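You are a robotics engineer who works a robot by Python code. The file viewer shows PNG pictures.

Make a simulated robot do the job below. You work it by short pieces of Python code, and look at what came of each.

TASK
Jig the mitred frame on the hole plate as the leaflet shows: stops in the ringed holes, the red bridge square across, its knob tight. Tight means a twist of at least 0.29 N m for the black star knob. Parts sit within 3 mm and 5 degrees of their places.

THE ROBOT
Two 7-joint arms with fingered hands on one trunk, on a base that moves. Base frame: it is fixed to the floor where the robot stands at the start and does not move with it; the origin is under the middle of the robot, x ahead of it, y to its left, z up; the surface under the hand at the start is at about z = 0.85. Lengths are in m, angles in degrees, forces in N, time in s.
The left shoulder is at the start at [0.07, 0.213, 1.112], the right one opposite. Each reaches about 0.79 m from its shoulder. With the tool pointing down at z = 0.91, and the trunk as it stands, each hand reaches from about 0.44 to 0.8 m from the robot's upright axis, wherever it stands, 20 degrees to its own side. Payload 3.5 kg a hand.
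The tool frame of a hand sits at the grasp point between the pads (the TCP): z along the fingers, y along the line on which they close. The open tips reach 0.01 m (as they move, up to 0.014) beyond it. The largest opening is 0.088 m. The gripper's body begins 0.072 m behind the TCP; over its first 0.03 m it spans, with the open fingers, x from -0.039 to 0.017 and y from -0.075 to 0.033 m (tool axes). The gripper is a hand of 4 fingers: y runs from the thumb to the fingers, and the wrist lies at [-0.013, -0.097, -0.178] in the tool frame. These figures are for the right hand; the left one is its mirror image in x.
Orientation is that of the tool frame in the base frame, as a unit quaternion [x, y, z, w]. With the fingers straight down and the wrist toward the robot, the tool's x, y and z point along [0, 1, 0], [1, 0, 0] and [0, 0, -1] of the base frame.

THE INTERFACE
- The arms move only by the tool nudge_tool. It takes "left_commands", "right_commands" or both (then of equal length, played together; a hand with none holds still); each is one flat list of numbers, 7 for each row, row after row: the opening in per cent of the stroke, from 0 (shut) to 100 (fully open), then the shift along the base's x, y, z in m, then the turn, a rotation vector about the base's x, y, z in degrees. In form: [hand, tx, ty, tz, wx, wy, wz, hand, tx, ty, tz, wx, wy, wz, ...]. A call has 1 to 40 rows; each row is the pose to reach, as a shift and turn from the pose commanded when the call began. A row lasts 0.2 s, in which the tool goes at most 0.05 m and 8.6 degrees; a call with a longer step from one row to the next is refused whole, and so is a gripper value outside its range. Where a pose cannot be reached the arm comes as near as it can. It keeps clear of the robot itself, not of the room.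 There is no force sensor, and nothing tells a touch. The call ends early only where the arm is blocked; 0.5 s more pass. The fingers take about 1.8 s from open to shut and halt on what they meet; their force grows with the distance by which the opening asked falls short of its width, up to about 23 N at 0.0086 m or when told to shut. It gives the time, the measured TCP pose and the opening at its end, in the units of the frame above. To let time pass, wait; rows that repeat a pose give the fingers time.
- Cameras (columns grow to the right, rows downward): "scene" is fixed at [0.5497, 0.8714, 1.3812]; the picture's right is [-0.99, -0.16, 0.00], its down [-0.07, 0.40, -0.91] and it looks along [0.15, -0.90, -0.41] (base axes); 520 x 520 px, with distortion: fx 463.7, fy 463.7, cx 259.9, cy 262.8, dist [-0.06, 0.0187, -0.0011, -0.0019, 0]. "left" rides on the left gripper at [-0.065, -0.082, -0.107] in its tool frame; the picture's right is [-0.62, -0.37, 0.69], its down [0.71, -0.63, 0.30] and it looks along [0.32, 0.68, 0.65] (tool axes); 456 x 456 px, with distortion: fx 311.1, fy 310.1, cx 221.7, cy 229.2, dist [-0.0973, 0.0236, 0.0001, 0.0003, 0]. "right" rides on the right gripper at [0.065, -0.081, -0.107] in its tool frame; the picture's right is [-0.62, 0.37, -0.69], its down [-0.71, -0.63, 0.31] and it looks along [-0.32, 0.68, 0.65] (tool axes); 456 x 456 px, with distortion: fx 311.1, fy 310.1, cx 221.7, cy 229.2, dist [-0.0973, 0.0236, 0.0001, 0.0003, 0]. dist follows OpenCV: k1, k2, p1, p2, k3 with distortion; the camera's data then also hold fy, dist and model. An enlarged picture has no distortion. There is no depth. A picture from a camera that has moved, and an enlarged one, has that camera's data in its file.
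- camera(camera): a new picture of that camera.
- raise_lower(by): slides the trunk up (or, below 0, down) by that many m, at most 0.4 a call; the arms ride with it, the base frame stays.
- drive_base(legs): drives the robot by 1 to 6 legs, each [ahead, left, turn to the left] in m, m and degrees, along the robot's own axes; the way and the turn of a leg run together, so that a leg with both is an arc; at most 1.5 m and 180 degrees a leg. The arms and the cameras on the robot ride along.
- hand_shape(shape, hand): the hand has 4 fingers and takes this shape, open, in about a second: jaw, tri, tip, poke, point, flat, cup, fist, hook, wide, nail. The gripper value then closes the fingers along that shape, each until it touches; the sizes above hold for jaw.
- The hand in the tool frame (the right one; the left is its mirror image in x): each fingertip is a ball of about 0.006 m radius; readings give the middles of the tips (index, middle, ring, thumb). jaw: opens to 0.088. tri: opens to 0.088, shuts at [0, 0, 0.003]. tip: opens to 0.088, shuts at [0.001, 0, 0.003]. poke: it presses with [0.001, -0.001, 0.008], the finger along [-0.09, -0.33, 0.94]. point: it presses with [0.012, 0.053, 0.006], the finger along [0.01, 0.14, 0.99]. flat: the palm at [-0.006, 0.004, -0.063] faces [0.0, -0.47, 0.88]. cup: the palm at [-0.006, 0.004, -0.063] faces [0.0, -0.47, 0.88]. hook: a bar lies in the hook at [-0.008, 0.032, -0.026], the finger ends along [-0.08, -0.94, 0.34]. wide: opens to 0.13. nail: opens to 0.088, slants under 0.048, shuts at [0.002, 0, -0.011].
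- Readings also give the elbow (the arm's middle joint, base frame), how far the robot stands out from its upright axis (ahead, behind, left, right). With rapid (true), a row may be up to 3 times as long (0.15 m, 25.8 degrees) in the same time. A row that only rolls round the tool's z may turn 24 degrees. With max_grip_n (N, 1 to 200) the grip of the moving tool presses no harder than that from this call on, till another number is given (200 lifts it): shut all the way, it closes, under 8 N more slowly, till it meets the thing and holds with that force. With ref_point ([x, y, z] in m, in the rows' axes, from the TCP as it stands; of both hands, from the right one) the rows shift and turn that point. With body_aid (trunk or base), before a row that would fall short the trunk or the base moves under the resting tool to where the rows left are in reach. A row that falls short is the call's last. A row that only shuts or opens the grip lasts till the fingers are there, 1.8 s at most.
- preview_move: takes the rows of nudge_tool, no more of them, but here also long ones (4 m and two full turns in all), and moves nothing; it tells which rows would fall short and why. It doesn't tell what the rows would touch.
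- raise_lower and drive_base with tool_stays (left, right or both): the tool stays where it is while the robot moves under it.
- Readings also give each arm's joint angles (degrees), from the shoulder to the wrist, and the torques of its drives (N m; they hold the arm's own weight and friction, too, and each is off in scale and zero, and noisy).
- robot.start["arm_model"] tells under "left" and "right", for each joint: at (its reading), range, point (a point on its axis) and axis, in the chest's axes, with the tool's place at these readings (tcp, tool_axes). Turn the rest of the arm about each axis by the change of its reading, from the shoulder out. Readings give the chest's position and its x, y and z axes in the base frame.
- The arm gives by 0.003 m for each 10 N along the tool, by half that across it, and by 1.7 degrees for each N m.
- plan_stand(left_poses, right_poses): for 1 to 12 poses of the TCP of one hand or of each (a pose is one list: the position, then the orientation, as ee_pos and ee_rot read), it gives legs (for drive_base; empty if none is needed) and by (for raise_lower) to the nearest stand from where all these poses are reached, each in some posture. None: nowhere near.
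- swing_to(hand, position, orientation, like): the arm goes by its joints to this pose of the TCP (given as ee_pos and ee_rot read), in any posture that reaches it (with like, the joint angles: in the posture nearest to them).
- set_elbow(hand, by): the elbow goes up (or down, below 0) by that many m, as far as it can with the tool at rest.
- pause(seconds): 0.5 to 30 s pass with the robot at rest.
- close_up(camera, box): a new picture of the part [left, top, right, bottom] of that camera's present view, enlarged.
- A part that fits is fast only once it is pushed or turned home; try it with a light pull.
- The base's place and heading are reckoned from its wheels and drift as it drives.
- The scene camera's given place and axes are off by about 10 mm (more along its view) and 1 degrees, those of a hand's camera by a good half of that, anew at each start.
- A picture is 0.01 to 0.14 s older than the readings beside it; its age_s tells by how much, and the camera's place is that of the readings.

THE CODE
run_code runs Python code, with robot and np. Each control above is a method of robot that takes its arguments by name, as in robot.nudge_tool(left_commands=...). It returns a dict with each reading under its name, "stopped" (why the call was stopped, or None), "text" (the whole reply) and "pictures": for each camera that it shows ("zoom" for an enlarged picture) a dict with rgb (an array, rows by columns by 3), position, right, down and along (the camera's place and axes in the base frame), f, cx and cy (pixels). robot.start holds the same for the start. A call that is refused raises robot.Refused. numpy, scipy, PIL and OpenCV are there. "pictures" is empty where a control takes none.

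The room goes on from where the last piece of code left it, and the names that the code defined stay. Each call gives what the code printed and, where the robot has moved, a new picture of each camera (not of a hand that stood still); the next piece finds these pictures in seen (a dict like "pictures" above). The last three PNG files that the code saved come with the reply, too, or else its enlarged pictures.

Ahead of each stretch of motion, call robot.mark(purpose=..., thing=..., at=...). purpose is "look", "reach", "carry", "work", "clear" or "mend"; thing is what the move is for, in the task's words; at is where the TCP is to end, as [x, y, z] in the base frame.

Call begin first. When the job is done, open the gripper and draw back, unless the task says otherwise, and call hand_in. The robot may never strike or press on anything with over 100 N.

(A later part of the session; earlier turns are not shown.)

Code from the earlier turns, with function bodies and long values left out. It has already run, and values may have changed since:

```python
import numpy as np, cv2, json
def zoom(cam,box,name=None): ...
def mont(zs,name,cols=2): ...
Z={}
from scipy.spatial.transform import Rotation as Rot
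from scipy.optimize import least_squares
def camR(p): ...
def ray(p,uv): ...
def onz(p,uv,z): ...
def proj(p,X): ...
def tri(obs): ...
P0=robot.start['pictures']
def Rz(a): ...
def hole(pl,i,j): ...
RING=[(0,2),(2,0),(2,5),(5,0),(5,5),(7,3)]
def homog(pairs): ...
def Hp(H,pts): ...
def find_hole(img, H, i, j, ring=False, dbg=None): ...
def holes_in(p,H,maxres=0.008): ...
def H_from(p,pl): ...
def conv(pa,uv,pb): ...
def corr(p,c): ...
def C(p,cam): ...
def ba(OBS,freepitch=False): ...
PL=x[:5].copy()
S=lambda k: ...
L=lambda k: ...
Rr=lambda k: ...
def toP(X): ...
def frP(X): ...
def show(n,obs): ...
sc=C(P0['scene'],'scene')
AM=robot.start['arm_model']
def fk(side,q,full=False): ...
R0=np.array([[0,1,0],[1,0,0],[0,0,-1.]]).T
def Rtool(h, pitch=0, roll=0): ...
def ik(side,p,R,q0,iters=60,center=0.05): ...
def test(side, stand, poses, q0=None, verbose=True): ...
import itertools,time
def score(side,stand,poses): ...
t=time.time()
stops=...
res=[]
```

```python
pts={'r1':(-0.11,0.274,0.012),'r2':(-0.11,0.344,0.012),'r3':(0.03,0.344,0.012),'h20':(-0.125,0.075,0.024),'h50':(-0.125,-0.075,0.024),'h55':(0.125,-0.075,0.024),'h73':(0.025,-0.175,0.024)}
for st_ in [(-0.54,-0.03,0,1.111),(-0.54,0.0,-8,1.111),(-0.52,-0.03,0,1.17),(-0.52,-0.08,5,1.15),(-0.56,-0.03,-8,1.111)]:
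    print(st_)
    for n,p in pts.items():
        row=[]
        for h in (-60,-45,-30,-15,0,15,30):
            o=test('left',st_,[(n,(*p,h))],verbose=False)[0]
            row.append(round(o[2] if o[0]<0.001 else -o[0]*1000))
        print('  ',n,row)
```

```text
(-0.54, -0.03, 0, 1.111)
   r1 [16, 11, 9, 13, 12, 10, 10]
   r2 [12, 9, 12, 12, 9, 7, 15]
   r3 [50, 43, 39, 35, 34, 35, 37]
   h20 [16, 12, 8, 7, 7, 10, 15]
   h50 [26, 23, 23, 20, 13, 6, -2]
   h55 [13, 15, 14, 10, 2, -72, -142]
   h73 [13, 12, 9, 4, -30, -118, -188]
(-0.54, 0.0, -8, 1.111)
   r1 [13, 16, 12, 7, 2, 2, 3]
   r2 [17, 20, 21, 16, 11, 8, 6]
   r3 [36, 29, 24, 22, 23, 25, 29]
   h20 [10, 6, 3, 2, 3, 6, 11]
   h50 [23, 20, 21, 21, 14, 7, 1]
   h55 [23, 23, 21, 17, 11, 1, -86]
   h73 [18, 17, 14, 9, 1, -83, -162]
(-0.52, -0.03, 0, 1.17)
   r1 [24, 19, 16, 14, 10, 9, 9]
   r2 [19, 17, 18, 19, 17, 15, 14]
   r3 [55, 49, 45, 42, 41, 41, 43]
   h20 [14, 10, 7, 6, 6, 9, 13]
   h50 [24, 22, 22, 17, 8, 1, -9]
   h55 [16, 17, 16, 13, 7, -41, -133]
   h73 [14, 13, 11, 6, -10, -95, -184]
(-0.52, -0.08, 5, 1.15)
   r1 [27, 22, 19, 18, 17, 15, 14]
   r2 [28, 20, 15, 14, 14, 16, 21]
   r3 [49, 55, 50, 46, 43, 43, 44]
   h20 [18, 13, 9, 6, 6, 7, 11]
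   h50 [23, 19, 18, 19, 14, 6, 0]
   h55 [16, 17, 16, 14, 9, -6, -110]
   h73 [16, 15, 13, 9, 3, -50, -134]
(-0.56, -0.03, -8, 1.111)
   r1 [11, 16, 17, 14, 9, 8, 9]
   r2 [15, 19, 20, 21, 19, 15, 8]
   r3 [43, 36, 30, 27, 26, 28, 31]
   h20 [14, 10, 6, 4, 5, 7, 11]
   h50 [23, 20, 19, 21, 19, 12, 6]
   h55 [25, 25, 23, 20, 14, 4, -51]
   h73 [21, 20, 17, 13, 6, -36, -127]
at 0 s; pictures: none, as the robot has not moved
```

```python
def pose(r,side): return np.array(r[side+'_ee_pos']),Rot.from_quat(r[side+'_ee_rot']).as_matrix()
def tips(r,side):
    p,R=pose(r,side); return p+np.array(r[side+'_fingertips'])@R.T
def circ(im,p,X,rad,col=(255,0,0)):
    uv=proj(p,X)[0]; d=np.linalg.norm((np.array(X)-p['position'])@camR(p)[:,2])
    cv2.circle(im,tuple(np.round(uv*16).astype(int)),int(rad*p['f']/d*16),col,1,cv2.LINE_AA,4)
def zoom_at(cam,pfull,X,half):
    uv=proj(pfull,X)[0]; n=pfull['rgb'].shape[0]
    u=np.clip(uv[0],half,n-half); v=np.clip(uv[1],half,n-half)
    return zoom(cam,[int(round(u-half)),int(round(v-half)),int(round(u-half))+2*half,int(round(v-half))+2*half])
r0=robot.start; T=tips(r0,'left'); ims=[]
for cam,X,half in [('scene',T[1],15),('scene',T[3],15),('left',T[1],40),('left',T[3],40)]:
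    z=zoom_at(cam,C(P0[cam],cam),X,half); im=z['rgb'].copy()
    for t_ in T: circ(im,C(z,cam),t_,0.006)
    ims.append(im)
mont(ims,'a.png')
```

```text
at 0 s; pictures: a.png
```

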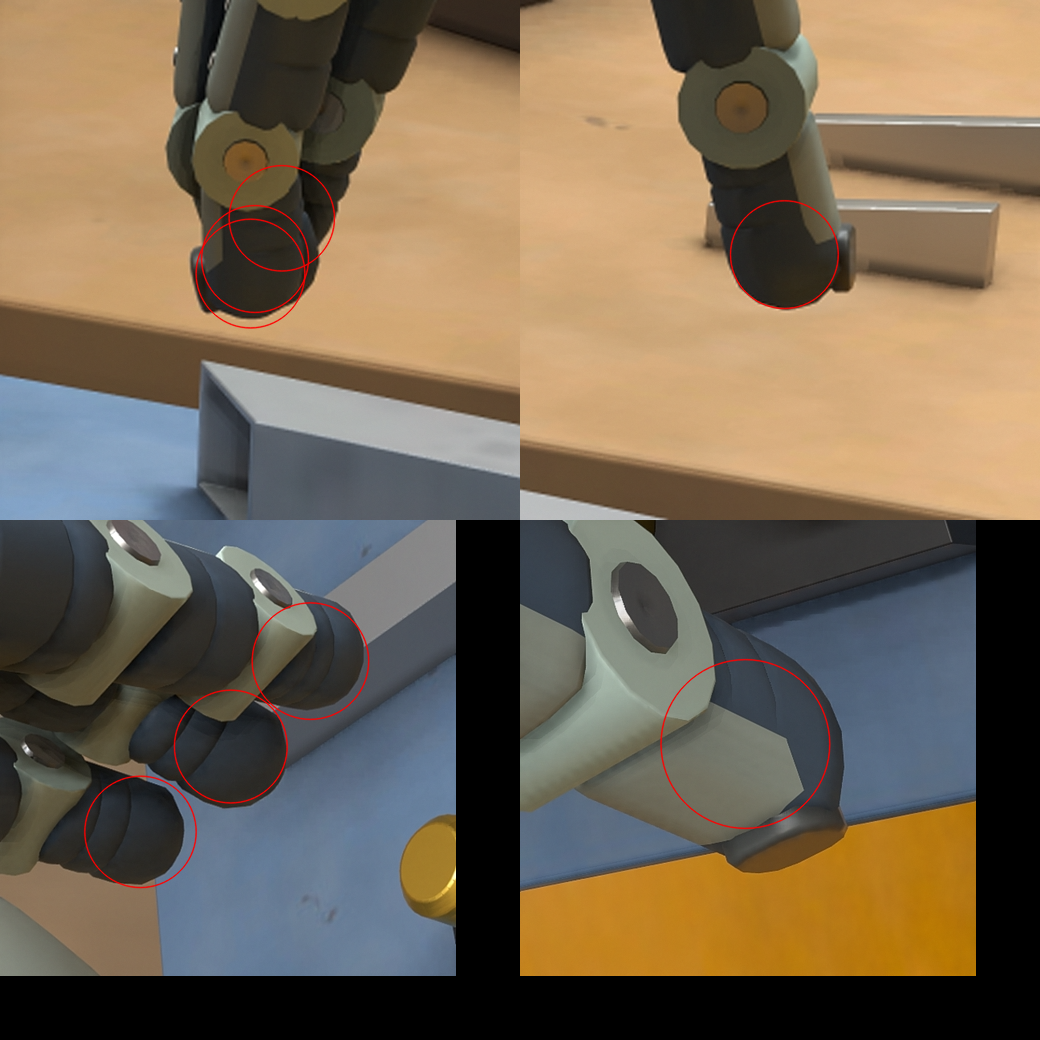

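```python
ST={'r':robot.start}
CMD={s:pose(robot.start,s) for s in ('left','right')}; GR={'left':100.,'right':100.}
def build(p0,R_0,g0,wps):
    # wps: dicts p,R,g,v (m per row), b (blend radius), n (min rows), w (deg per row)
    P=[np.array(p0,float)];Rs=[R_0];G=[g0];V=[];B=[0];N=[];W=[]
    for w in wps:
        P.append(np.array(w.get('p',P[-1]),float)); Rs.append(w.get('R',Rs[-1])); G.append(w.get('g',G[-1])); V.append(w.get('v',0.042)); B.append(w.get('b',0)); N.append(w.get('n',0)); W.append(w.get('w',7.5))
    B[-1]=0
    def lerp(k,t):
        d=Rot.from_matrix(Rs[k+1]@Rs[k].T).as_rotvec()
        return P[k]+(P[k+1]-P[k])*t, Rot.from_rotvec(d*t).as_matrix()@Rs[k], G[k]+(G[k+1]-G[k])*t
    K=len(wps); Ls=[np.linalg.norm(P[k+1]-P[k]) for k in range(K)]
    An=[np.degrees(np.linalg.norm(Rot.from_matrix(Rs[k+1]@Rs[k].T).as_rotvec())) for k in range(K)]
    D=[max(Ls[k]/V[k],An[k]/W[k],N[k],1e-3) for k in range(K)]
    fr=lambda k,b:min(0.5,b/max(Ls[k],1e-6)) if b>0 else 0
    S=[];T=[];t=0
    for k in range(K):
        a=fr(k,B[k]); e=1-fr(k,B[k+1])
        for u in np.linspace(a,e,20): S.append(lerp(k,u)); T.append(t+u*D[k])
        if B[k+1]>0:
            a2=fr(k+1,B[k+1]); s0=lerp(k,e); s1=lerp(k,1); s2=lerp(k+1,a2); t0=t+e*D[k]; t1=t+D[k]; t2=t1+a2*D[k+1]
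            r0_=Rot.from_matrix(s0[1]@s1[1].T).as_rotvec(); r2_=Rot.from_matrix(s2[1]@s1[1].T).as_rotvec()
            for u in np.linspace(0,1,20)[1:-1]:
                c=((1-u)**2,2*u*(1-u),u*u)
                S.append((c[0]*s0[0]+c[1]*s1[0]+c[2]*s2[0],Rot.from_rotvec(c[0]*r0_+c[2]*r2_).as_matrix()@s1[1],c[0]*s0[2]+c[1]*s1[2]+c[2]*s2[2])); T.append(c[0]*t0+c[1]*t1+c[2]*t2)
        t+=D[k]
    T=np.array(T)+np.arange(len(T))*1e-9; n=max(1,int(np.ceil(t-1e-6))); out=[]
    for tt in np.linspace(0,T[-1],n+1)[1:]:
        k=min(max(np.searchsorted(T,tt)-1,0),len(T)-2); u=np.clip((tt-T[k])/(T[k+1]-T[k]),0,1)
        d=Rot.from_matrix(S[k+1][1]@S[k][1].T).as_rotvec()
        out.append((S[k][0]+(S[k+1][0]-S[k][0])*u,Rot.from_rotvec(d*u).as_matrix()@S[k][1],S[k][2]+(S[k+1][2]-S[k][2])*u))
    return out
def torows(p0,R_0,seq):
    rows=[];prev=np.zeros(3)
    for p,R,g in seq:
        w=Rot.from_matrix(R@R_0.T).as_rotvec()
        a=np.linalg.norm(w)
        if a>1e-6:
            alt=w*(a-2*np.pi)/a
            if np.linalg.norm(alt-prev)<np.linalg.norm(w-prev): w=alt
        prev=w
        rows+=[float(np.clip(g,0,100)),*map(float,p-p0),*map(float,np.degrees(w))]
    return rows
def head(R): return np.degrees(np.arctan2(R[1,1],R[0,1]))
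def rep(r,side):
    p,R=pose(r,side); Rp=Rz(-PL[3])@R
    print(f"t={r['time']:.1f} {side} plate {toP(p)} head {head(Rp):.2f} zaxis {Rp[:,2]} open {r[side+'_opening']:.4f} meas-cmd(mm) {((p-CMD[side][0])@Rz(PL[3]))*1000} q {r[side+'_joint angles']} stopped {r['stopped']}")
def go(side,wps,**kw):
    p0,R_0=CMD[side]; seq=build(p0,R_0,GR[side],wps)
    for k in range(0,len(seq),40):
        part=seq[k:k+40]; p0,R_0=CMD[side]
        r=robot.nudge_tool(**{side+'_commands':torows(p0,R_0,part)},**kw); ST['r']=r
        GR[side]=part[-1][2]
        if r['stopped']:
            CMD[side]=pose(r,side); print('STOPPED',r['text']); rep(r,side); raise RuntimeError('stopped')
        CMD[side]=(part[-1][0],part[-1][1])
    rep(r,side); return r
def W(x,y,z,h=None,pitch=0,roll=0,**k):
    d=dict(p=frP([x,y,z]),**k)
    if h is not None: d['R']=Rz(PL[3])@Rtool(h,pitch,roll)
    return d
def stand_now(r=None):
    r=r or ST['r']; x,y,h=r['robot x, y, heading']; p=toP([x,y,0]); return np.array([p[0],p[1],h-PL[3]])
def prev(side,wps,stand=None,dz=0):
    r=ST['r']; p0,R_0=CMD[side]; seq=[]; R=R_0
    for w in wps:
        p=w['p']; R=w.get('R',R); R2=R
        if stand is not None:
            x,y,h=r['robot x, y, heading']; sp=frP([stand[0],stand[1],0]); sp[2]=0; A=Rz(h-(stand[2]+PL[3]))
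            p=A@(p-sp)+[x,y,-dz]; R2=A@R
        seq.append((p,R2,GR[side]))
    out=robot.preview_move(**{side+'_commands':torows(p0,R_0,seq)})
    print(out['text']); return out
standA=(-0.54,-0.02,-5)
H=-40
o=prev('left',[W(-0.11,0.274,0.09,H),W(-0.11,0.274,0.012,H),W(-0.11,0.274,0.11,H),W(0.025,-0.175,0.11,H),W(0.025,-0.175,0.024,H),W(0.025,-0.175,0.1,H),W(-0.11,0.344,0.09,H),W(-0.11,0.344,0.012,H),W(-0.11,0.344,0.11,H),W(0.125,-0.075,0.11,H),W(0.125,-0.075,0.024,H),W(0.125,-0.075,0.11,H),W(-0.125,0.075,0.11,H),W(-0.125,0.075,0.024,H),W(-0.125,-0.075,0.024,H)],standA)
print(o.keys())
```

```text
every row is in reach
left fingertips at the last pose, as now bent (base frame): [[0.454, -0.05, 0.906], [0.463, -0.039, 0.905], [0.471, -0.028, 0.908], [0.376, 0.011, 0.907]]
dict_keys(['stopped', 'text', 'every row is in reach', 'left fingertips at the last pose, as now bent (base frame)', 'pictures'])
at 0 s; pictures: scene
```

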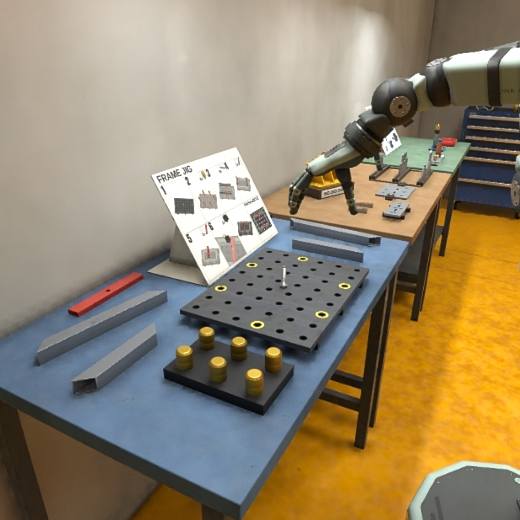

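```python
def toPlateCam(q):
    A=Rz(-PL[3]); o=dict(q); o['position']=toP(q['position'])
    for k in ('right','down','along'): o[k]=A@q[k]
    return o
_s=toPlateCam(C(P0['scene'],'scene')); SCN={k:_s[k] for k in ('position','right','down','along')}
def PC(p,cam):
    if cam=='scene': return {**p,**SCN}
    return toPlateCam(C(p,cam))
def drive_to(stand,**kw):
    s=stand_now(); d=Rz(-s[2])@np.array([stand[0]-s[0],stand[1]-s[1],0]); th=stand[2]-s[2]
    v=Rz(-th/2)@d/np.sinc(th/360)
    r=robot.drive_base(legs=[[float(v[0]),float(v[1]),float(th)]],**kw); ST['r']=r
    for sd in ('left','right'): CMD[sd]=pose(r,sd)
    print('leg',v,th,'stand',stand_now(),'stopped',r['stopped']); return r
robot.mark(purpose='reach',thing='first stop in the rack',at=frP([-0.11,0.274,0.012]).tolist())
r=drive_to(standA)
r=robot.hand_shape(shape='tri',hand='left'); ST['r']=r; print(r['text'])
```

```text
leg [0.1039 0.0874 0.    ] -23.95397180292233 stand [-0.5388 -0.0206 -4.646 ] stopped None
time: 3.2
left_ee_pos: [0.6666, -0.0619, 1.1388]
left_ee_rot: [0.837, 0.547, -0.002, 0.0]
left_opening: 0.0862
left_shape: tri
left_fingertips: [[-0.0066, 0.0489, 0.0021], [0.0071, 0.0504, 0.0025], [0.0212, -0.007, -0.0421], [-0.0003, -0.0502, 0.001]]
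left_joint angles: [157.6, 8.2, 36.2, 90.9, 40.7, -29.5, -8.8]
left_joint torques: [10.92, 1.07, 2.03, -4.37, -0.29, 0.44, 0.12]
left_elbow: [0.4035, 0.2016, 1.3743]
right_ee_pos: [0.4291, -0.4082, 1.1256]
right_ee_rot: [0.837, 0.547, -0.002, 0.0]
right_opening: 0.0875
right_shape: jaw
right_fingertips: [[0.005, 0.0489, 0.0019], [-0.0094, 0.0505, 0.0029], [-0.023, 0.0503, -0.0004], [-0.0001, -0.0499, 0.0006]]
right_joint angles: [169.9, -10.0, -37.4, 111.2, -36.9, -26.1, -3.5]
right_joint torques: [7.68, -0.99, -1.43, -5.23, -0.06, 0.46, -0.17]
right_elbow: [0.1791, -0.1559, 1.3965]
trunk travel left (down, up): [-0.675, 0.165]
robot x, y, heading: [0.12, 0.0632, -23.6]
stands out: [0.616, 0.265, 0.306, 0.359]
chest position: [0.1211, 0.0631, 1.1127]
chest axes: [[0.9156, -0.402, -0.0026], [0.402, 0.9156, 0.0003], [0.0023, -0.0014, 1.0]]
at 3 s; pictures: scene, right, left
```

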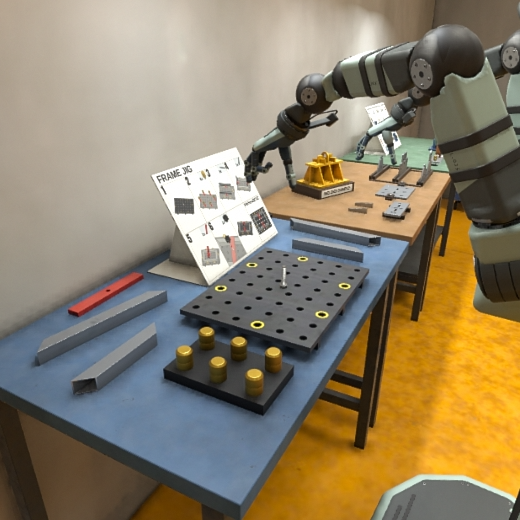

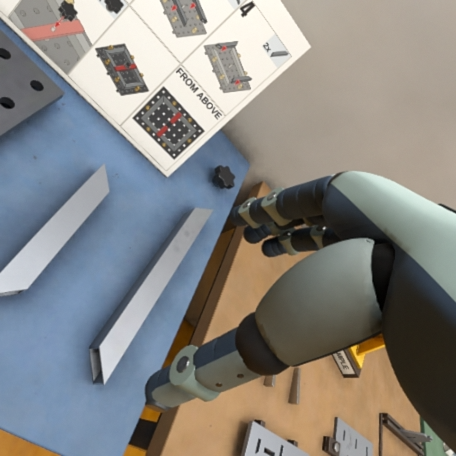

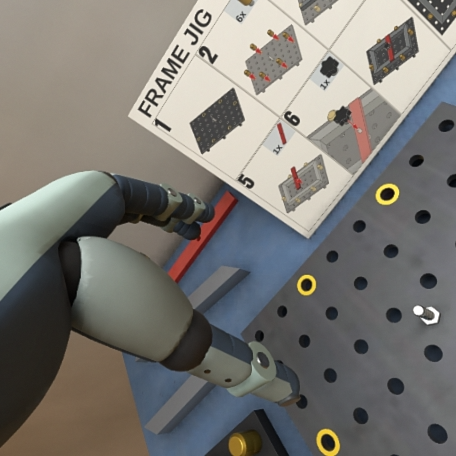

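```python
PL0=PL.copy(); PZ=[0,0,0,0,0.05]
def pnp(obs,verbose=True):
    # obs: list of (picture in plate frame, holes) from one camera pose; returns correction (camera frame)
    def f(c):
        res=[]
        for q,h in obs:
            if not h: continue
            X=np.array([hole(PZ,*k) for k in h]); uv=np.array([v[0] for v in h.values()])
            res+=list(((proj(corr(q,c),X)-uv)/0.3).ravel())
        return np.r_[res,c[:3]/0.01,c[3:]/0.01]
    s=least_squares(f,np.zeros(6),x_scale=0.01,loss='soft_l1',f_scale=2)
    sd=np.sqrt(np.diag(np.linalg.inv(s.jac.T@s.jac)))
    if verbose: print('pnp n',sum(len(h) for q,h in obs),'rms px',round(0.3*np.sqrt(np.mean(s.fun**2)),2),'d mm',s.x[:3]*1000,'deg',np.degrees(s.x[3:]),'sd',sd[:3]*1000)
    return s.x
def Hplate(q):
    # exact plane homography for an undistorted picture in plate frame
    K=np.array([[q['f'],0,q['cx']],[0,q['f'],q['cy']],[0,0,1]]); Rc=camR(q).T
    M=np.c_[[0,-0.05,0],[0.05,0,0],np.array([-0.125,0.175,0])-q['position']]
    return K@Rc@M
def holes_cam(q,maxres=0.008,skip=()):
    out={}; H=Hplate(q)
    for it in range(2):
        out={}
        for i in range(8):
            for j in range(6):
                if (i,j) in skip or (H@[i,j,1])[2]<0.03: continue
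                f=find_hole(q['rgb'],H,i,j,(i,j) in RING)
                if f is not None and f[2]<maxres and abs(f[1]-(0.274 if (i,j) in RING else 0.158))<0.008: out[(i,j)]=f
        if it==0 and len(out)>=3: H=Hplate(corr(q,pnp([(q,out)],False)))
        else: break
    return out
DATA=[]
def locate(cam,boxes=None,skip=(),save=None):
    r=ST['r']
    if boxes is None: boxes=[[0,0,228,228],[228,0,456,228],[0,228,228,456],[228,228,456,456],[114,114,342,342]]
    obs=[];raw=[]
    for b in boxes:
        z=zoom(cam,b); q=PC(z,cam); h=holes_cam(q,skip=skip); obs.append((q,h)); raw.append((z,h))
    c=pnp(obs)
    if save:
        ims=[]
        for q,h in obs:
            im=q['rgb'].copy()
            for k,v in h.items(): cv2.circle(im,tuple(np.round(v[0]*16).astype(int)),24,(255,0,0),-1,cv2.LINE_AA,4)
            ims.append(im)
        mont(ims,save,3)
    q=obs[0][0]; q2=corr(q,c)
    A=camR(q2)@camR(q).T; t=q2['position']-A@q['position']   # believed plate frame -> true plate frame
    tcp=toP(pose(r,cam)[0])
    print('true-believed at TCP mm',(A@tcp+t-tcp)*1000,'at plate centre',t*1000,'rot deg',np.degrees(Rot.from_matrix(A).as_rotvec()))
    DATA.append(dict(cam=cam,raw=raw,stand=tuple(np.round(r['robot x, y, heading'],2)),r=r))
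    return c,A,t
c,A,t=locate('left',save='a.png')
Z['k2']=zoom('right',[195,150,251,206]); Z['above']=zoom('right',[125,80,210,165]); Z['r2']=zoom('right',[0,150,240,390]);Z['r3']=zoom('right',[0,0,150,150])
mont([Z['k2'],Z['above'],Z['r2'],Z['r3']],'b.png')
```

```text
pnp n 26 rms px 0.09 d mm [ 1.7342 -2.271   0.6149] deg [0.3281 0.178  0.3573] sd [0.5283 0.5931 0.2853]
true-believed at TCP mm [ 1.4581 -3.3756 -0.9673] at plate centre [ 0.9247 -3.1795 -0.9299] rot deg [ 0.0079  0.0405 -0.515 ]
at 3 s; pictures: a.png, b.png
```

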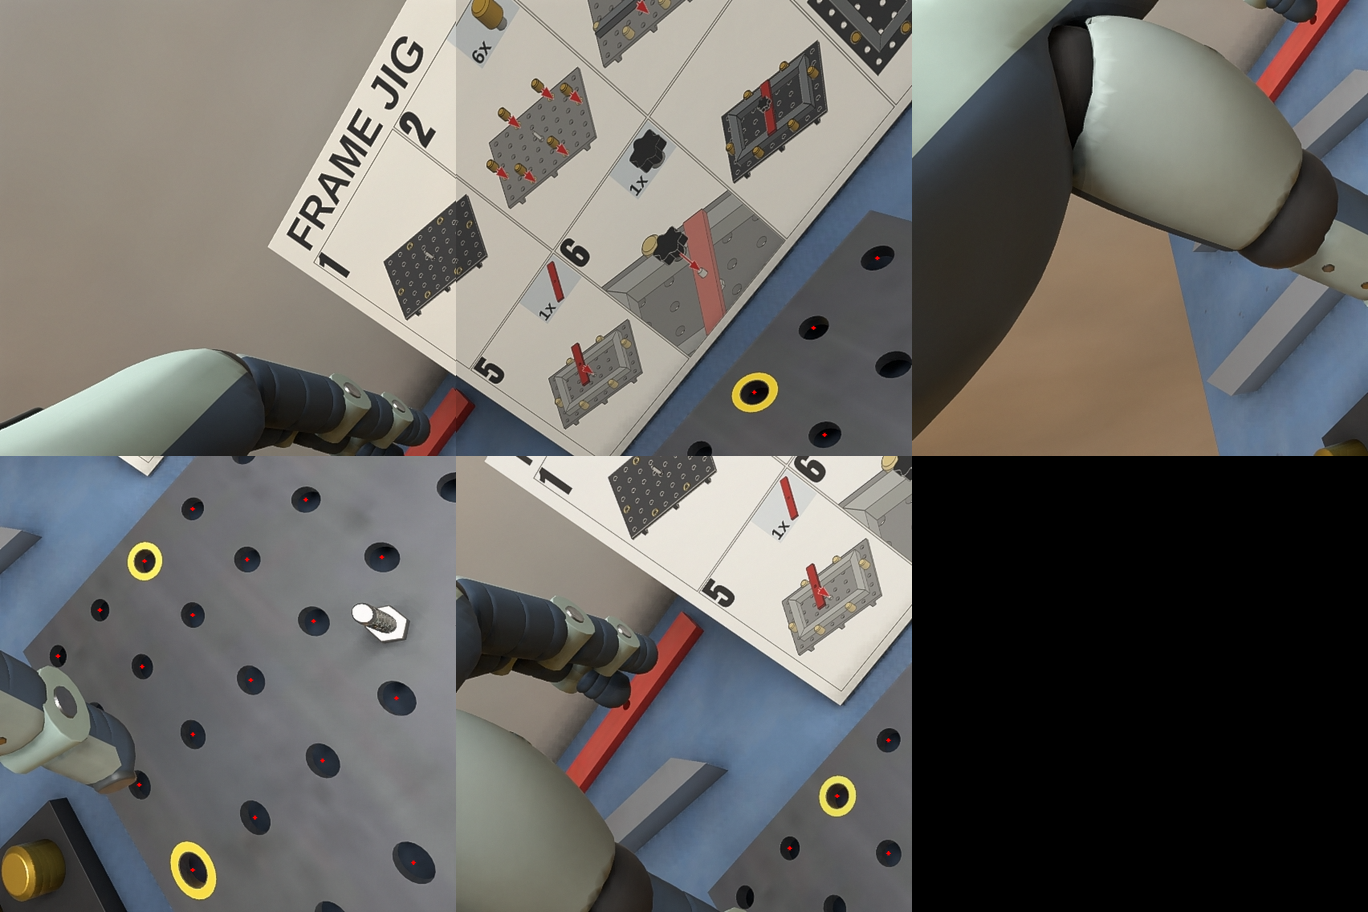

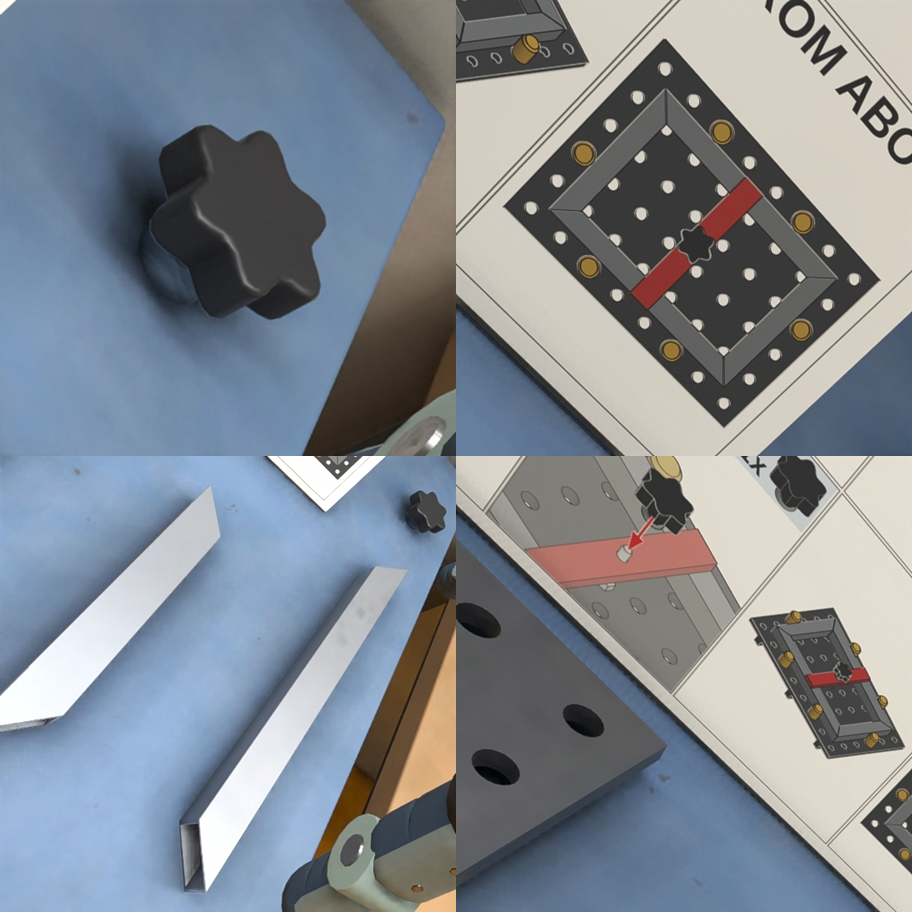

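```python
def update_PL(A,t,at=None):
    global PL
    a=np.degrees(Rot.from_matrix(A).as_rotvec())[2]
    at=np.zeros(3) if at is None else np.array(at,float)
    Xo=frP(A.T@(at-t))     # odometry-frame place of the true point 'at'
    PL=PL.copy(); PL[3]-=a; PL[:3]=Xo-Rz(PL[3])@at
    print('PL',PL)
update_PL(A,t)
for k in ('k2','r2','r3','above'): Z[k+'P']=PC(Z[k],'right')
print('knob top',onz(Z['k2P'],(258,215),0.008),tri([(Z['k2P'],(213,126)),(PC(Z['knob'],'scene'),(121,146))]))
RACK=[(0.0293,0.274),(-0.0405,0.2738),(-0.1103,0.2738),(0.0293,0.344),(-0.0405,0.344),(-0.1103,0.344)]
robot.mark(purpose='reach',thing='first stop in the rack',at=frP([*RACK[0],0.012]).tolist())
r=go('left',[W(*RACK[0],0.11,H,g=58,b=0.04),W(*RACK[0],0.055,H,v=0.03)])
```

```text
PL [  0.6364  -0.0891   0.8845 -18.4389   0.05  ]
knob top [[ 0.2765 -0.4655  0.008 ]] (array([ 0.2606, -0.4373,  0.0227]), [0.0035, 0.0035])
t=6.2 left plate [0.0287 0.2752 0.0557] head -39.65 zaxis [-0.0023  0.0033 -1.    ] open 0.0498 meas-cmd(mm) [-0.5743  1.2141  0.6883] q [145.6, 47.3, 9.0, 95.0, 11.7, -25.4, -71.6] stopped None
at 6 s; pictures: scene, left
```

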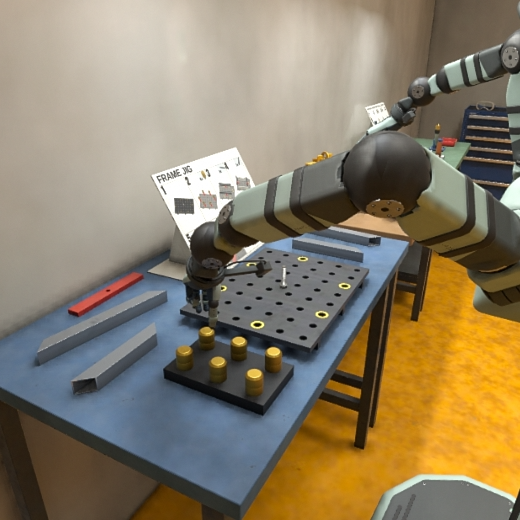

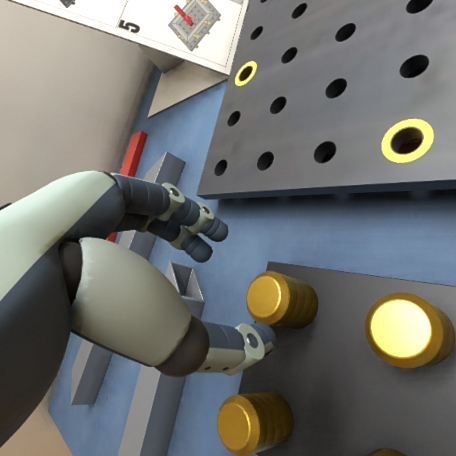

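```python
c,A,t=locate('left',boxes=[[200,0,400,200],[290,0,456,180]])
def poly(im,q,X,col=(255,0,0),closed=True):
    cv2.polylines(im,[np.round(proj(q,X)*16).astype(np.int32)],closed,col,1,cv2.LINE_AA,4)
def ring(c,r,R=np.eye(3),n=48):
    a=np.linspace(0,2*np.pi,n,endpoint=False); return np.array(c)+np.c_[r*np.cos(a),r*np.sin(a),0*a]@R.T
def tipsP(side): return toP(tips(ST['r'],side))
ims=[]
for cam,box in [('left',[210,240,456,456]),('left',[235,255,325,345]),('scene',[165,285,245,365]),('scene',[160,310,300,420])]:
    q=PC(zoom(cam,box),cam)
    if cam=='left': q=corr(q,c)
    im=q['rgb'].copy()
    for s_ in RACK:
        poly(im,q,ring([*s_,0.0243],0.0115)); poly(im,q,ring([*s_,-0.0115],0.0145),(0,255,0))
    for t_ in tipsP('left'): circ(im,q,t_,0.006,(0,255,255))
    ims.append(im)
mont(ims,'a.png')
print(ST['r']['left_fingertips'])
```

```text
pnp n 18 rms px 0.11 d mm [ 1.5327 -0.3244 -0.39  ] deg [ 0.0286  0.0401 -0.0235] sd [0.2155 0.1411 0.1535]
true-believed at TCP mm [-1.3878 -0.7078 -0.7661] at plate centre [-1.5031 -0.7341 -0.5655] rot deg [-0.0382  0.0356 -0.0159]
[[-0.008, 0.0331, 0.0029], [0.0074, 0.0315, 0.0031], [0.0206, -0.0059, -0.0473], [-0.0007, -0.0302, 0.0012]]
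at 6 s; pictures: a.png
```

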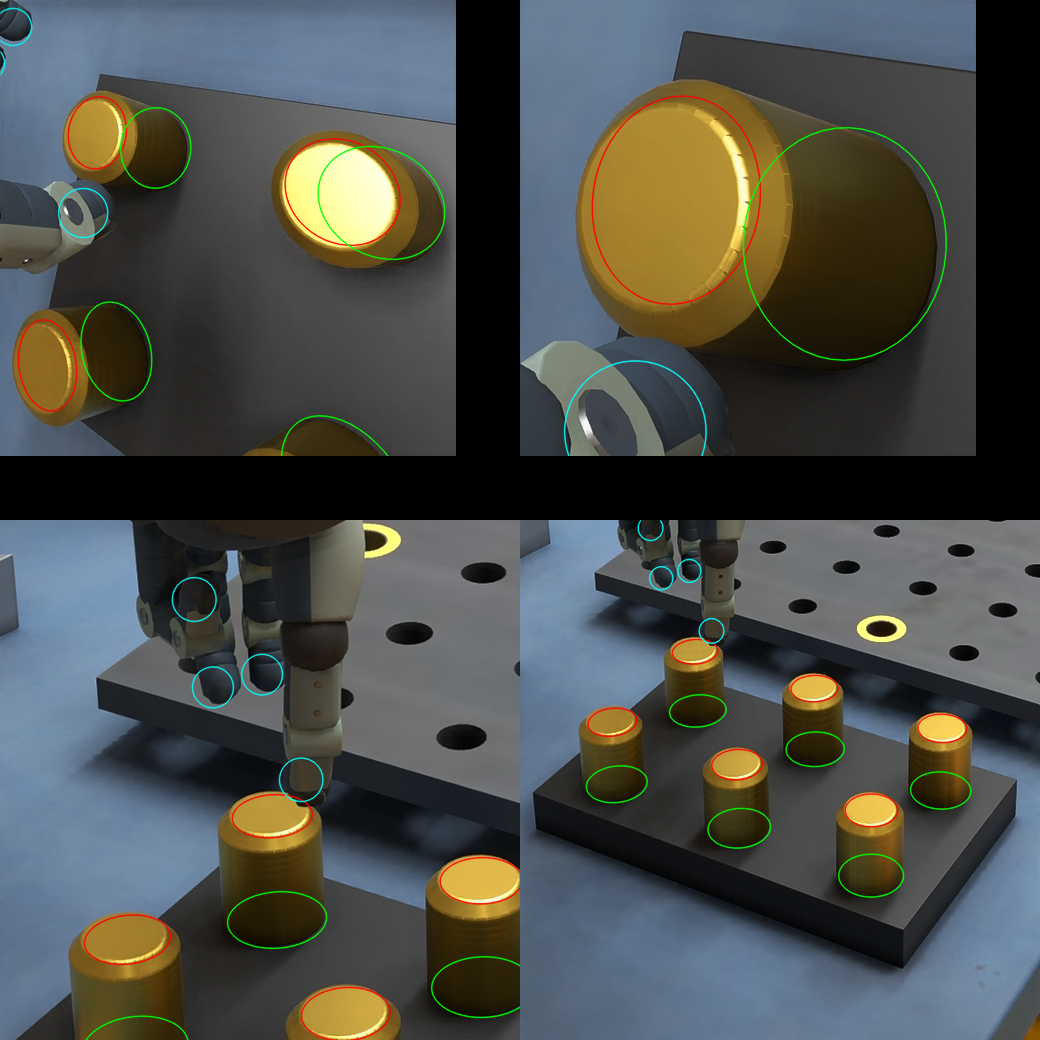

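```python
update_PL(A,t,at=toP(pose(ST['r'],'left')[0]))
from scipy.spatial import ConvexHull
def brass(img):
    f=cv2.GaussianBlur(img.astype(np.float32),(0,0),0.8); return (f[...,0]-f[...,2])/(f.sum(2)+25)
SD=[0.015,0.0115,0.036,0.0035]  # r, r_top, height, chamfer
def stop_pts(ps,sd=None):
    r,rt,h,ch=sd if sd is not None else SD
    R=Rot.from_rotvec([ps[3],ps[4],0]).as_matrix(); b=np.array(ps[:3])   # b = centre of the body's underside
    return np.r_[ring(b,r,R,90),ring(b+R@[0,0,h-ch],r,R,90),ring(b+R@[0,0,h],rt,R,90)]
def hull2(q,X):
    uv=proj(q,X); return uv[ConvexHull(uv).vertices]
def sdist(hv,e):
    a=hv; b=np.roll(hv,-1,0); d=b-a; n=np.c_[d[:,1],-d[:,0]]; n/=np.linalg.norm(n,axis=1)[:,None]+1e-12
    return ((e[:,None,:]-a[None])*n[None]).sum(2).max(1)
def sil_edges(q,F,hv,rng,thr=0.02,n=160):
    a=np.r_[hv,hv[:1]]; s=np.r_[0,np.cumsum(np.linalg.norm(np.diff(a,axis=0),axis=1))]; tt=np.linspace(0,s[-1],n,endpoint=False)
    pt=np.c_[np.interp(tt,s,a[:,0]),np.interp(tt,s,a[:,1])]; d=np.roll(pt,-1,0)-np.roll(pt,1,0); nn=np.c_[d[:,1],-d[:,0]]; nn/=np.linalg.norm(nn,axis=1)[:,None]
    o=np.arange(-rng,rng+0.01,0.5); uv=(pt[:,None]+o[None,:,None]*nn[:,None]).astype(np.float32)
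    ok=(uv.min((1,2))>1)&(uv.max((1,2))<F.shape[0]-2)
    v=cv2.remap(F,uv[...,0],uv[...,1],cv2.INTER_LINEAR); g=-np.gradient(v,axis=1)*2; E=[]
    for k in np.where(ok)[0]:
        m=g[k].argmax()
        if g[k,m]<thr or m<2 or m>len(o)-3: continue
        sl=slice(max(m-3,0),m+4); w=np.clip(g[k,sl],0,None)**2; E.append(pt[k]+nn[k]*(w*o[sl]).sum()/w.sum())
    return np.array(E).reshape(-1,2)
def fit_stop(qs,ps0,tilt=0.05,dims=False,save=None,rngs=(0.004,0.002,0.001),psd=0.005):
    x=np.r_[ps0,SD]; x0=x.copy(); Fs=[brass(q['rgb']) for q in qs]
    for rg in rngs:
        sc=[q['f']/((x[:3]-q['position'])@q['along']) for q in qs]
        Es=[sil_edges(q,F,hull2(q,stop_pts(x[:5],x[5:])),max(rg*k,3)) for q,F,k in zip(qs,Fs,sc)]
        def f(y):
            X=stop_pts(y[:5],y[5:])
            return np.concatenate([sdist(hull2(q,X),E)/0.7 for q,E in zip(qs,Es) if len(E)]+[(y[:3]-x0[:3])/psd,(y[3:5]-x0[3:5])/tilt,(y[5:]-x0[5:])/(0.002 if dims else 1e-6)])
        s=least_squares(f,x,x_scale=np.r_[[.001]*3,.02,.02,[.001]*4],loss='cauchy',f_scale=1.0 if rg<0.003 else 2.5,diff_step=None); x=s.x
    if save:
        ims=[]
        for q,E in zip(qs,Es):
            im=q['rgb'].copy(); cv2.polylines(im,[np.round(hull2(q,stop_pts(x[:5],x[5:]))*16).astype(np.int32)],True,(255,0,0),1,cv2.LINE_AA,4)
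            for e in E: cv2.circle(im,tuple(np.round(e).astype(int)),1,(0,255,0),-1)
            ims.append(im)
        mont(ims,save,len(ims))
    return x,int((np.abs(s.fun)<1.5).sum())
def zP(cam,X,size,c=None):
    # enlarged picture round plate-frame point X, 'size' m wide
    full=robot.camera(camera=cam)['pictures'][cam]; q=PC(full,cam)
    if c is not None: q=corr(q,c)
    half=max(8,int(size/2*q['f']/((np.array(X)-q['position'])@q['along']))); half=min(half,full['rgb'].shape[0]//2)
    z=PC(zoom_at(cam,q,X,half),cam)
    return z if c is None else corr(z,c)
c,A,t=locate('left',boxes=[[200,0,400,200],[290,0,456,180]])
for k in (0,1,3):
    X=[*RACK[k],0.006]; qs=[zP('left',X,0.075,c),zP('scene',X,0.075)]
    x,n=fit_stop(qs,[*RACK[k],-0.0118,0,0],tilt=0.002,dims=True,save='a.png' if k==0 else None); print(k,x*1000,n)
for k in (2,4,5):
    X=[*RACK[k],0.006]; qs=[zP('scene',X,0.075),PC(Z['rack'],'scene')]
    if k!=5: qs.append(toPlateCam(C(Z['lrack'],'left')) if False else qs[0])
    print(k,onz(qs[0],proj(qs[0],[*RACK[k],0]),0))
```

```text
PL [  0.638   -0.0889   0.8853 -18.423    0.05  ]
pnp n 18 rms px 0.11 d mm [-0.1138  0.0393 -0.0011] deg [ 0.0174  0.0355 -0.0332] sd [0.2156 0.1411 0.1536]
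true-believed at TCP mm [ 0.0089 -0.0066  0.0042] at plate centre [-0.0315 -0.0395  0.2   ] rot deg [-0.0374  0.0356 -0.0005]
0 [ 29.606  275.0255 -10.0448  -0.1897  -5.0296  14.8409  12.1399  35.7584   3.457 ] 224
1 [-40.2713 274.9722 -10.1192  -6.1188  -5.3109  14.7877  11.5247  36.3075   3.0739] 268
3 [ 29.6787 344.9174 -10.1262  -0.0856  -2.1562  14.847   12.9253  34.7478   2.4651] 214
2 [[-0.1103  0.2738  0.    ]]
4 [[-0.0405  0.344   0.    ]]
5 [[-0.1103  0.344   0.    ]]
at 6 s; pictures: a.png
```

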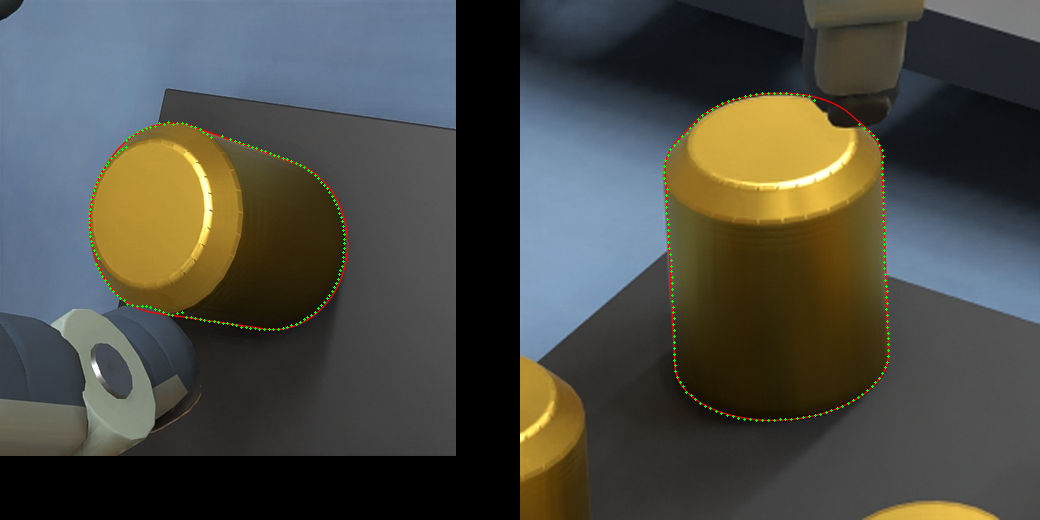

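```python
SD=[0.0148,0.0117,0.036,0.0034]
RACK=[(0.0297,0.275),(-0.0403,0.275),(-0.1103,0.275),(0.0297,0.345),(-0.0403,0.345),(-0.1103,0.345)]
def hv(h): return np.array([np.cos(np.radians(h)),np.sin(np.radians(h)),0])
def err(side): return (pose(ST['r'],side)[0]-CMD[side][0])@Rz(PL[3])
g=np.array([*RACK[0],0.015])-0.001*hv(H)-err('left')*[1,1,0]
r=go('left',[W(g[0],g[1],0.04,H,v=0.02),W(*g,H,v=0.015)])
r=go('left',[dict(g=0,n=1)])
print(r['left_fingertips'])
```

```text
t=7.3 left plate [0.03   0.275  0.0146] head -39.67 zaxis [-0.0023  0.0033 -1.    ] open 0.0502 meas-cmd(mm) [ 0.51    0.5575 -0.3803] q [138.9, 48.0, 9.6, 94.2, 8.0, -21.7, -72.9] stopped None
t=9.2 left plate [0.03   0.2749 0.0142] head -39.78 zaxis [-0.0028  0.0005 -1.    ] open 0.0212 meas-cmd(mm) [ 0.4467  0.431  -0.7803] q [138.9, 48.0, 9.6, 94.2, 8.0, -21.7, -72.9] stopped None
[[-0.007, 0.0139, 0.003], [0.0084, 0.0171, 0.0034], [0.0212, -0.006, -0.0499], [0.0003, -0.0178, 0.0014]]
at 9 s; pictures: scene, left
```

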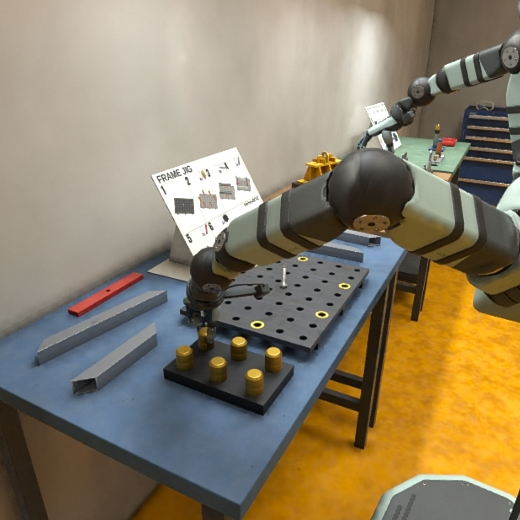

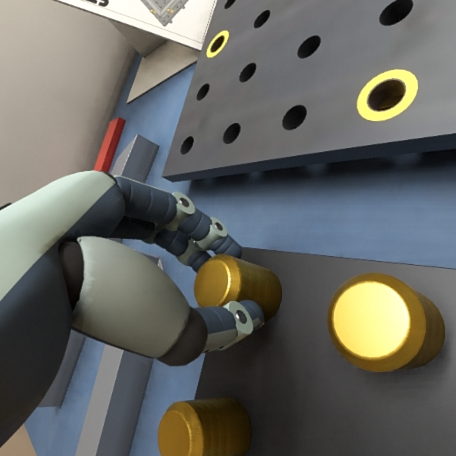

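```python
c,A,t=locate('left',boxes=[[180,0,360,180],[290,0,456,166]])
X=[*RACK[0],0.012]; qs=[zP('left',X,0.08,c),zP('scene',X,0.08)]
x,n=fit_stop(qs,[*RACK[0],-0.010,0,0],save='b.png'); print(x*1000,n)
ims=[]
for q in qs:
    im=q['rgb'].copy()
    for t_ in tipsP('left'): circ(im,q,t_,0.006,(0,255,255))
    ims.append(im)
mont(ims,'a.png')
```

```text
pnp n 10 rms px 0.18 d mm [-1.1092  0.8756 -0.4619] deg [ 0.0018  0.0727 -0.0737] sd [0.2489 0.1714 0.1726]
true-believed at TCP mm [0.2398 1.1173 0.6645] at plate centre [0.3526 1.0528 0.9849] rot deg [-0.0575  0.082   0.0263]
[ 30.788  275.3571 -10.096   -5.9369  -7.5998  14.7998  11.7     36.       3.4   ] 179
at 9 s; pictures: b.png, a.png
```

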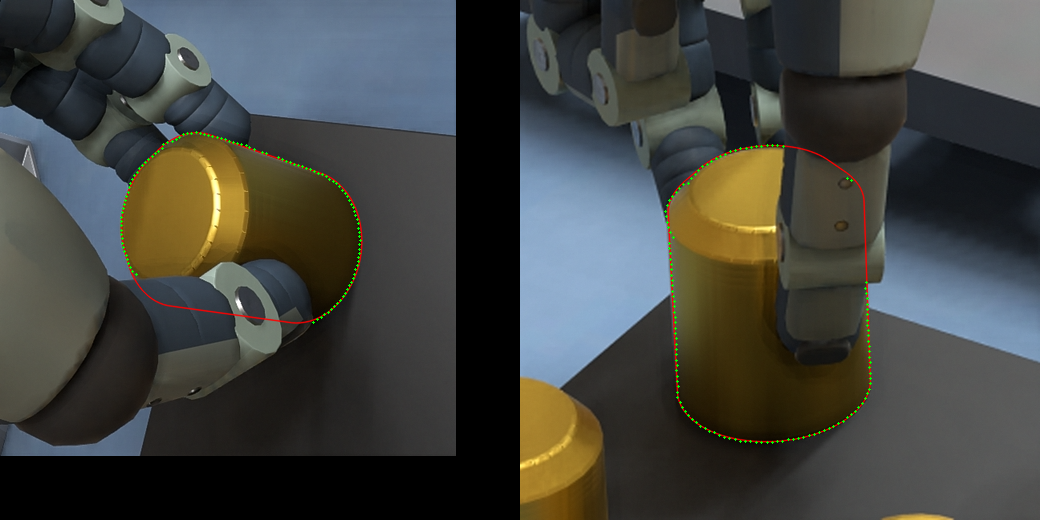

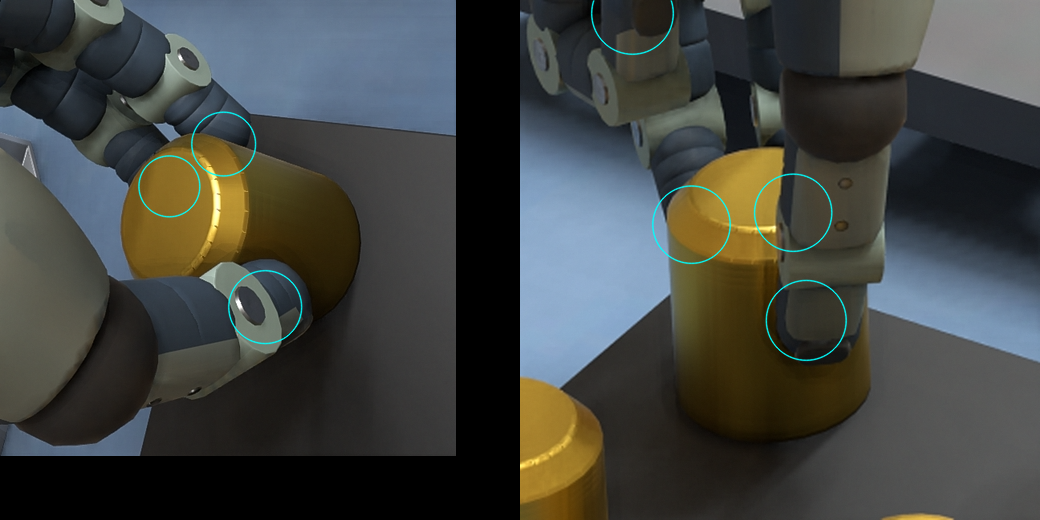

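```python
HP=lambda k:hole(PZ,*k)
g=toP(CMD['left'][0]); tg=HP((7,3))-0.001*hv(H)
robot.mark(purpose='carry',thing='stop to the right ringed hole',at=frP(tg+[0,0,0.025]).tolist())
r=go('left',[W(g[0],g[1],0.04,H,v=0.012),W(g[0],g[1],0.115,H,v=0.035,b=0.04),W(tg[0],tg[1],0.115,H,v=0.048,b=0.04),W(tg[0],tg[1],0.055,H,v=0.025)])
```

```text
t=13.6 left plate [ 0.0234 -0.1735  0.0539] head -40.14 zaxis [-0.0022  0.0033 -1.    ] open 0.0001 meas-cmd(mm) [-0.8238  0.8704 -1.0803] q [124.9, -10.2, 42.4, 75.1, 22.7, -13.2, -24.2] stopped None
at 14 s; pictures: scene, left
```

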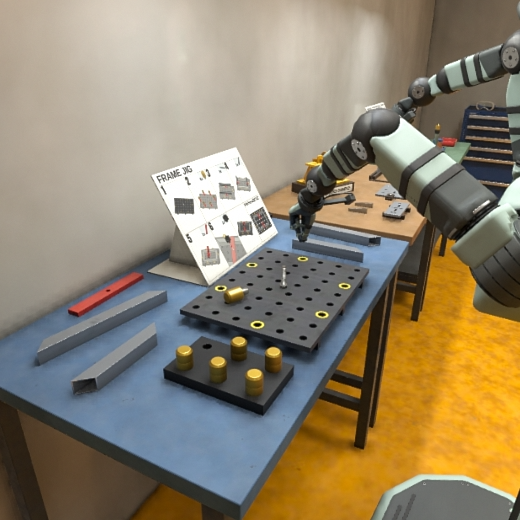

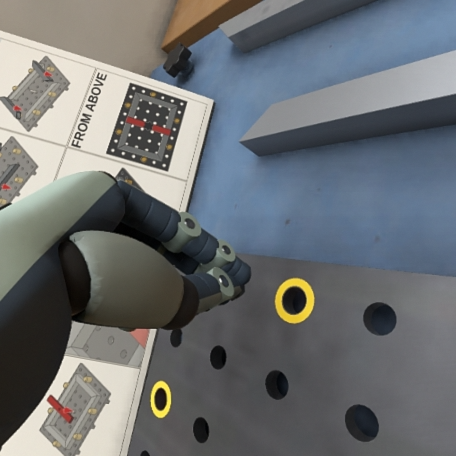

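```python
Z['f1']=PC(zoom('scene',[210,272,260,322],'a.png'),'scene')
c,A,t=locate('left')
print(ST['r']['text'])
```

```text
pnp n 7 rms px 0.08 d mm [-3.5373 -0.8437  2.5878] deg [-0.2428  0.2563  0.0908] sd [0.3633 0.4474 0.2602]
true-believed at TCP mm [3.7831 0.0547 0.4517] at plate centre [3.4355 0.2717 1.2445] rot deg [0.2252 0.2848 0.032 ]
time: 13.6
left_ee_pos: [0.6054, -0.2609, 0.9392]
left_ee_rot: [0.963, 0.271, 0.0, -0.002]
left_opening: 0.0001
left_shape: tri
left_fingertips: [[-0.0066, 0.0009, 0.0025], [0.0064, 0.0002, 0.0023], [0.0208, -0.0036, -0.0545], [-0.0001, -0.0002, 0.0012]]
left_joint angles: [124.9, -10.2, 42.4, 75.1, 22.7, -13.2, -24.2]
left_joint torques: [15.7, 3.97, 2.83, -3.08, -0.57, 0.47, 0.12]
left_elbow: [0.4675, 0.0664, 1.2563]
right_ee_pos: [0.427, -0.407, 1.1248]
right_ee_rot: [0.837, 0.547, -0.001, -0.001]
right_opening: 0.0875
right_shape: jaw
right_fingertips: [[0.005, 0.0489, 0.0019], [-0.0094, 0.0505, 0.0029], [-0.023, 0.0503, -0.0004], [-0.0001, -0.0499, 0.0006]]
right_joint angles: [170.0, -10.0, -37.4, 111.3, -36.9, -26.1, -3.5]
right_joint torques: [8.0, -1.06, -1.46, -5.07, -0.1, 0.43, -0.18]
right_elbow: [0.1791, -0.1559, 1.3965]
left joints allow a turn about the tool's z of: [70.0, -20.0]
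trunk travel left (down, up): [-0.675, 0.165]
robot x, y, heading: [0.12, 0.0632, -23.6]
stands out: [0.622, 0.265, 0.273, 0.36]
chest position: [0.1226, 0.0619, 1.1112]
chest axes: [[0.9156, -0.402, -0.0031], [0.402, 0.9156, 0.0009], [0.0024, -0.0021, 1.0]]
at 14 s; pictures: a.png
```

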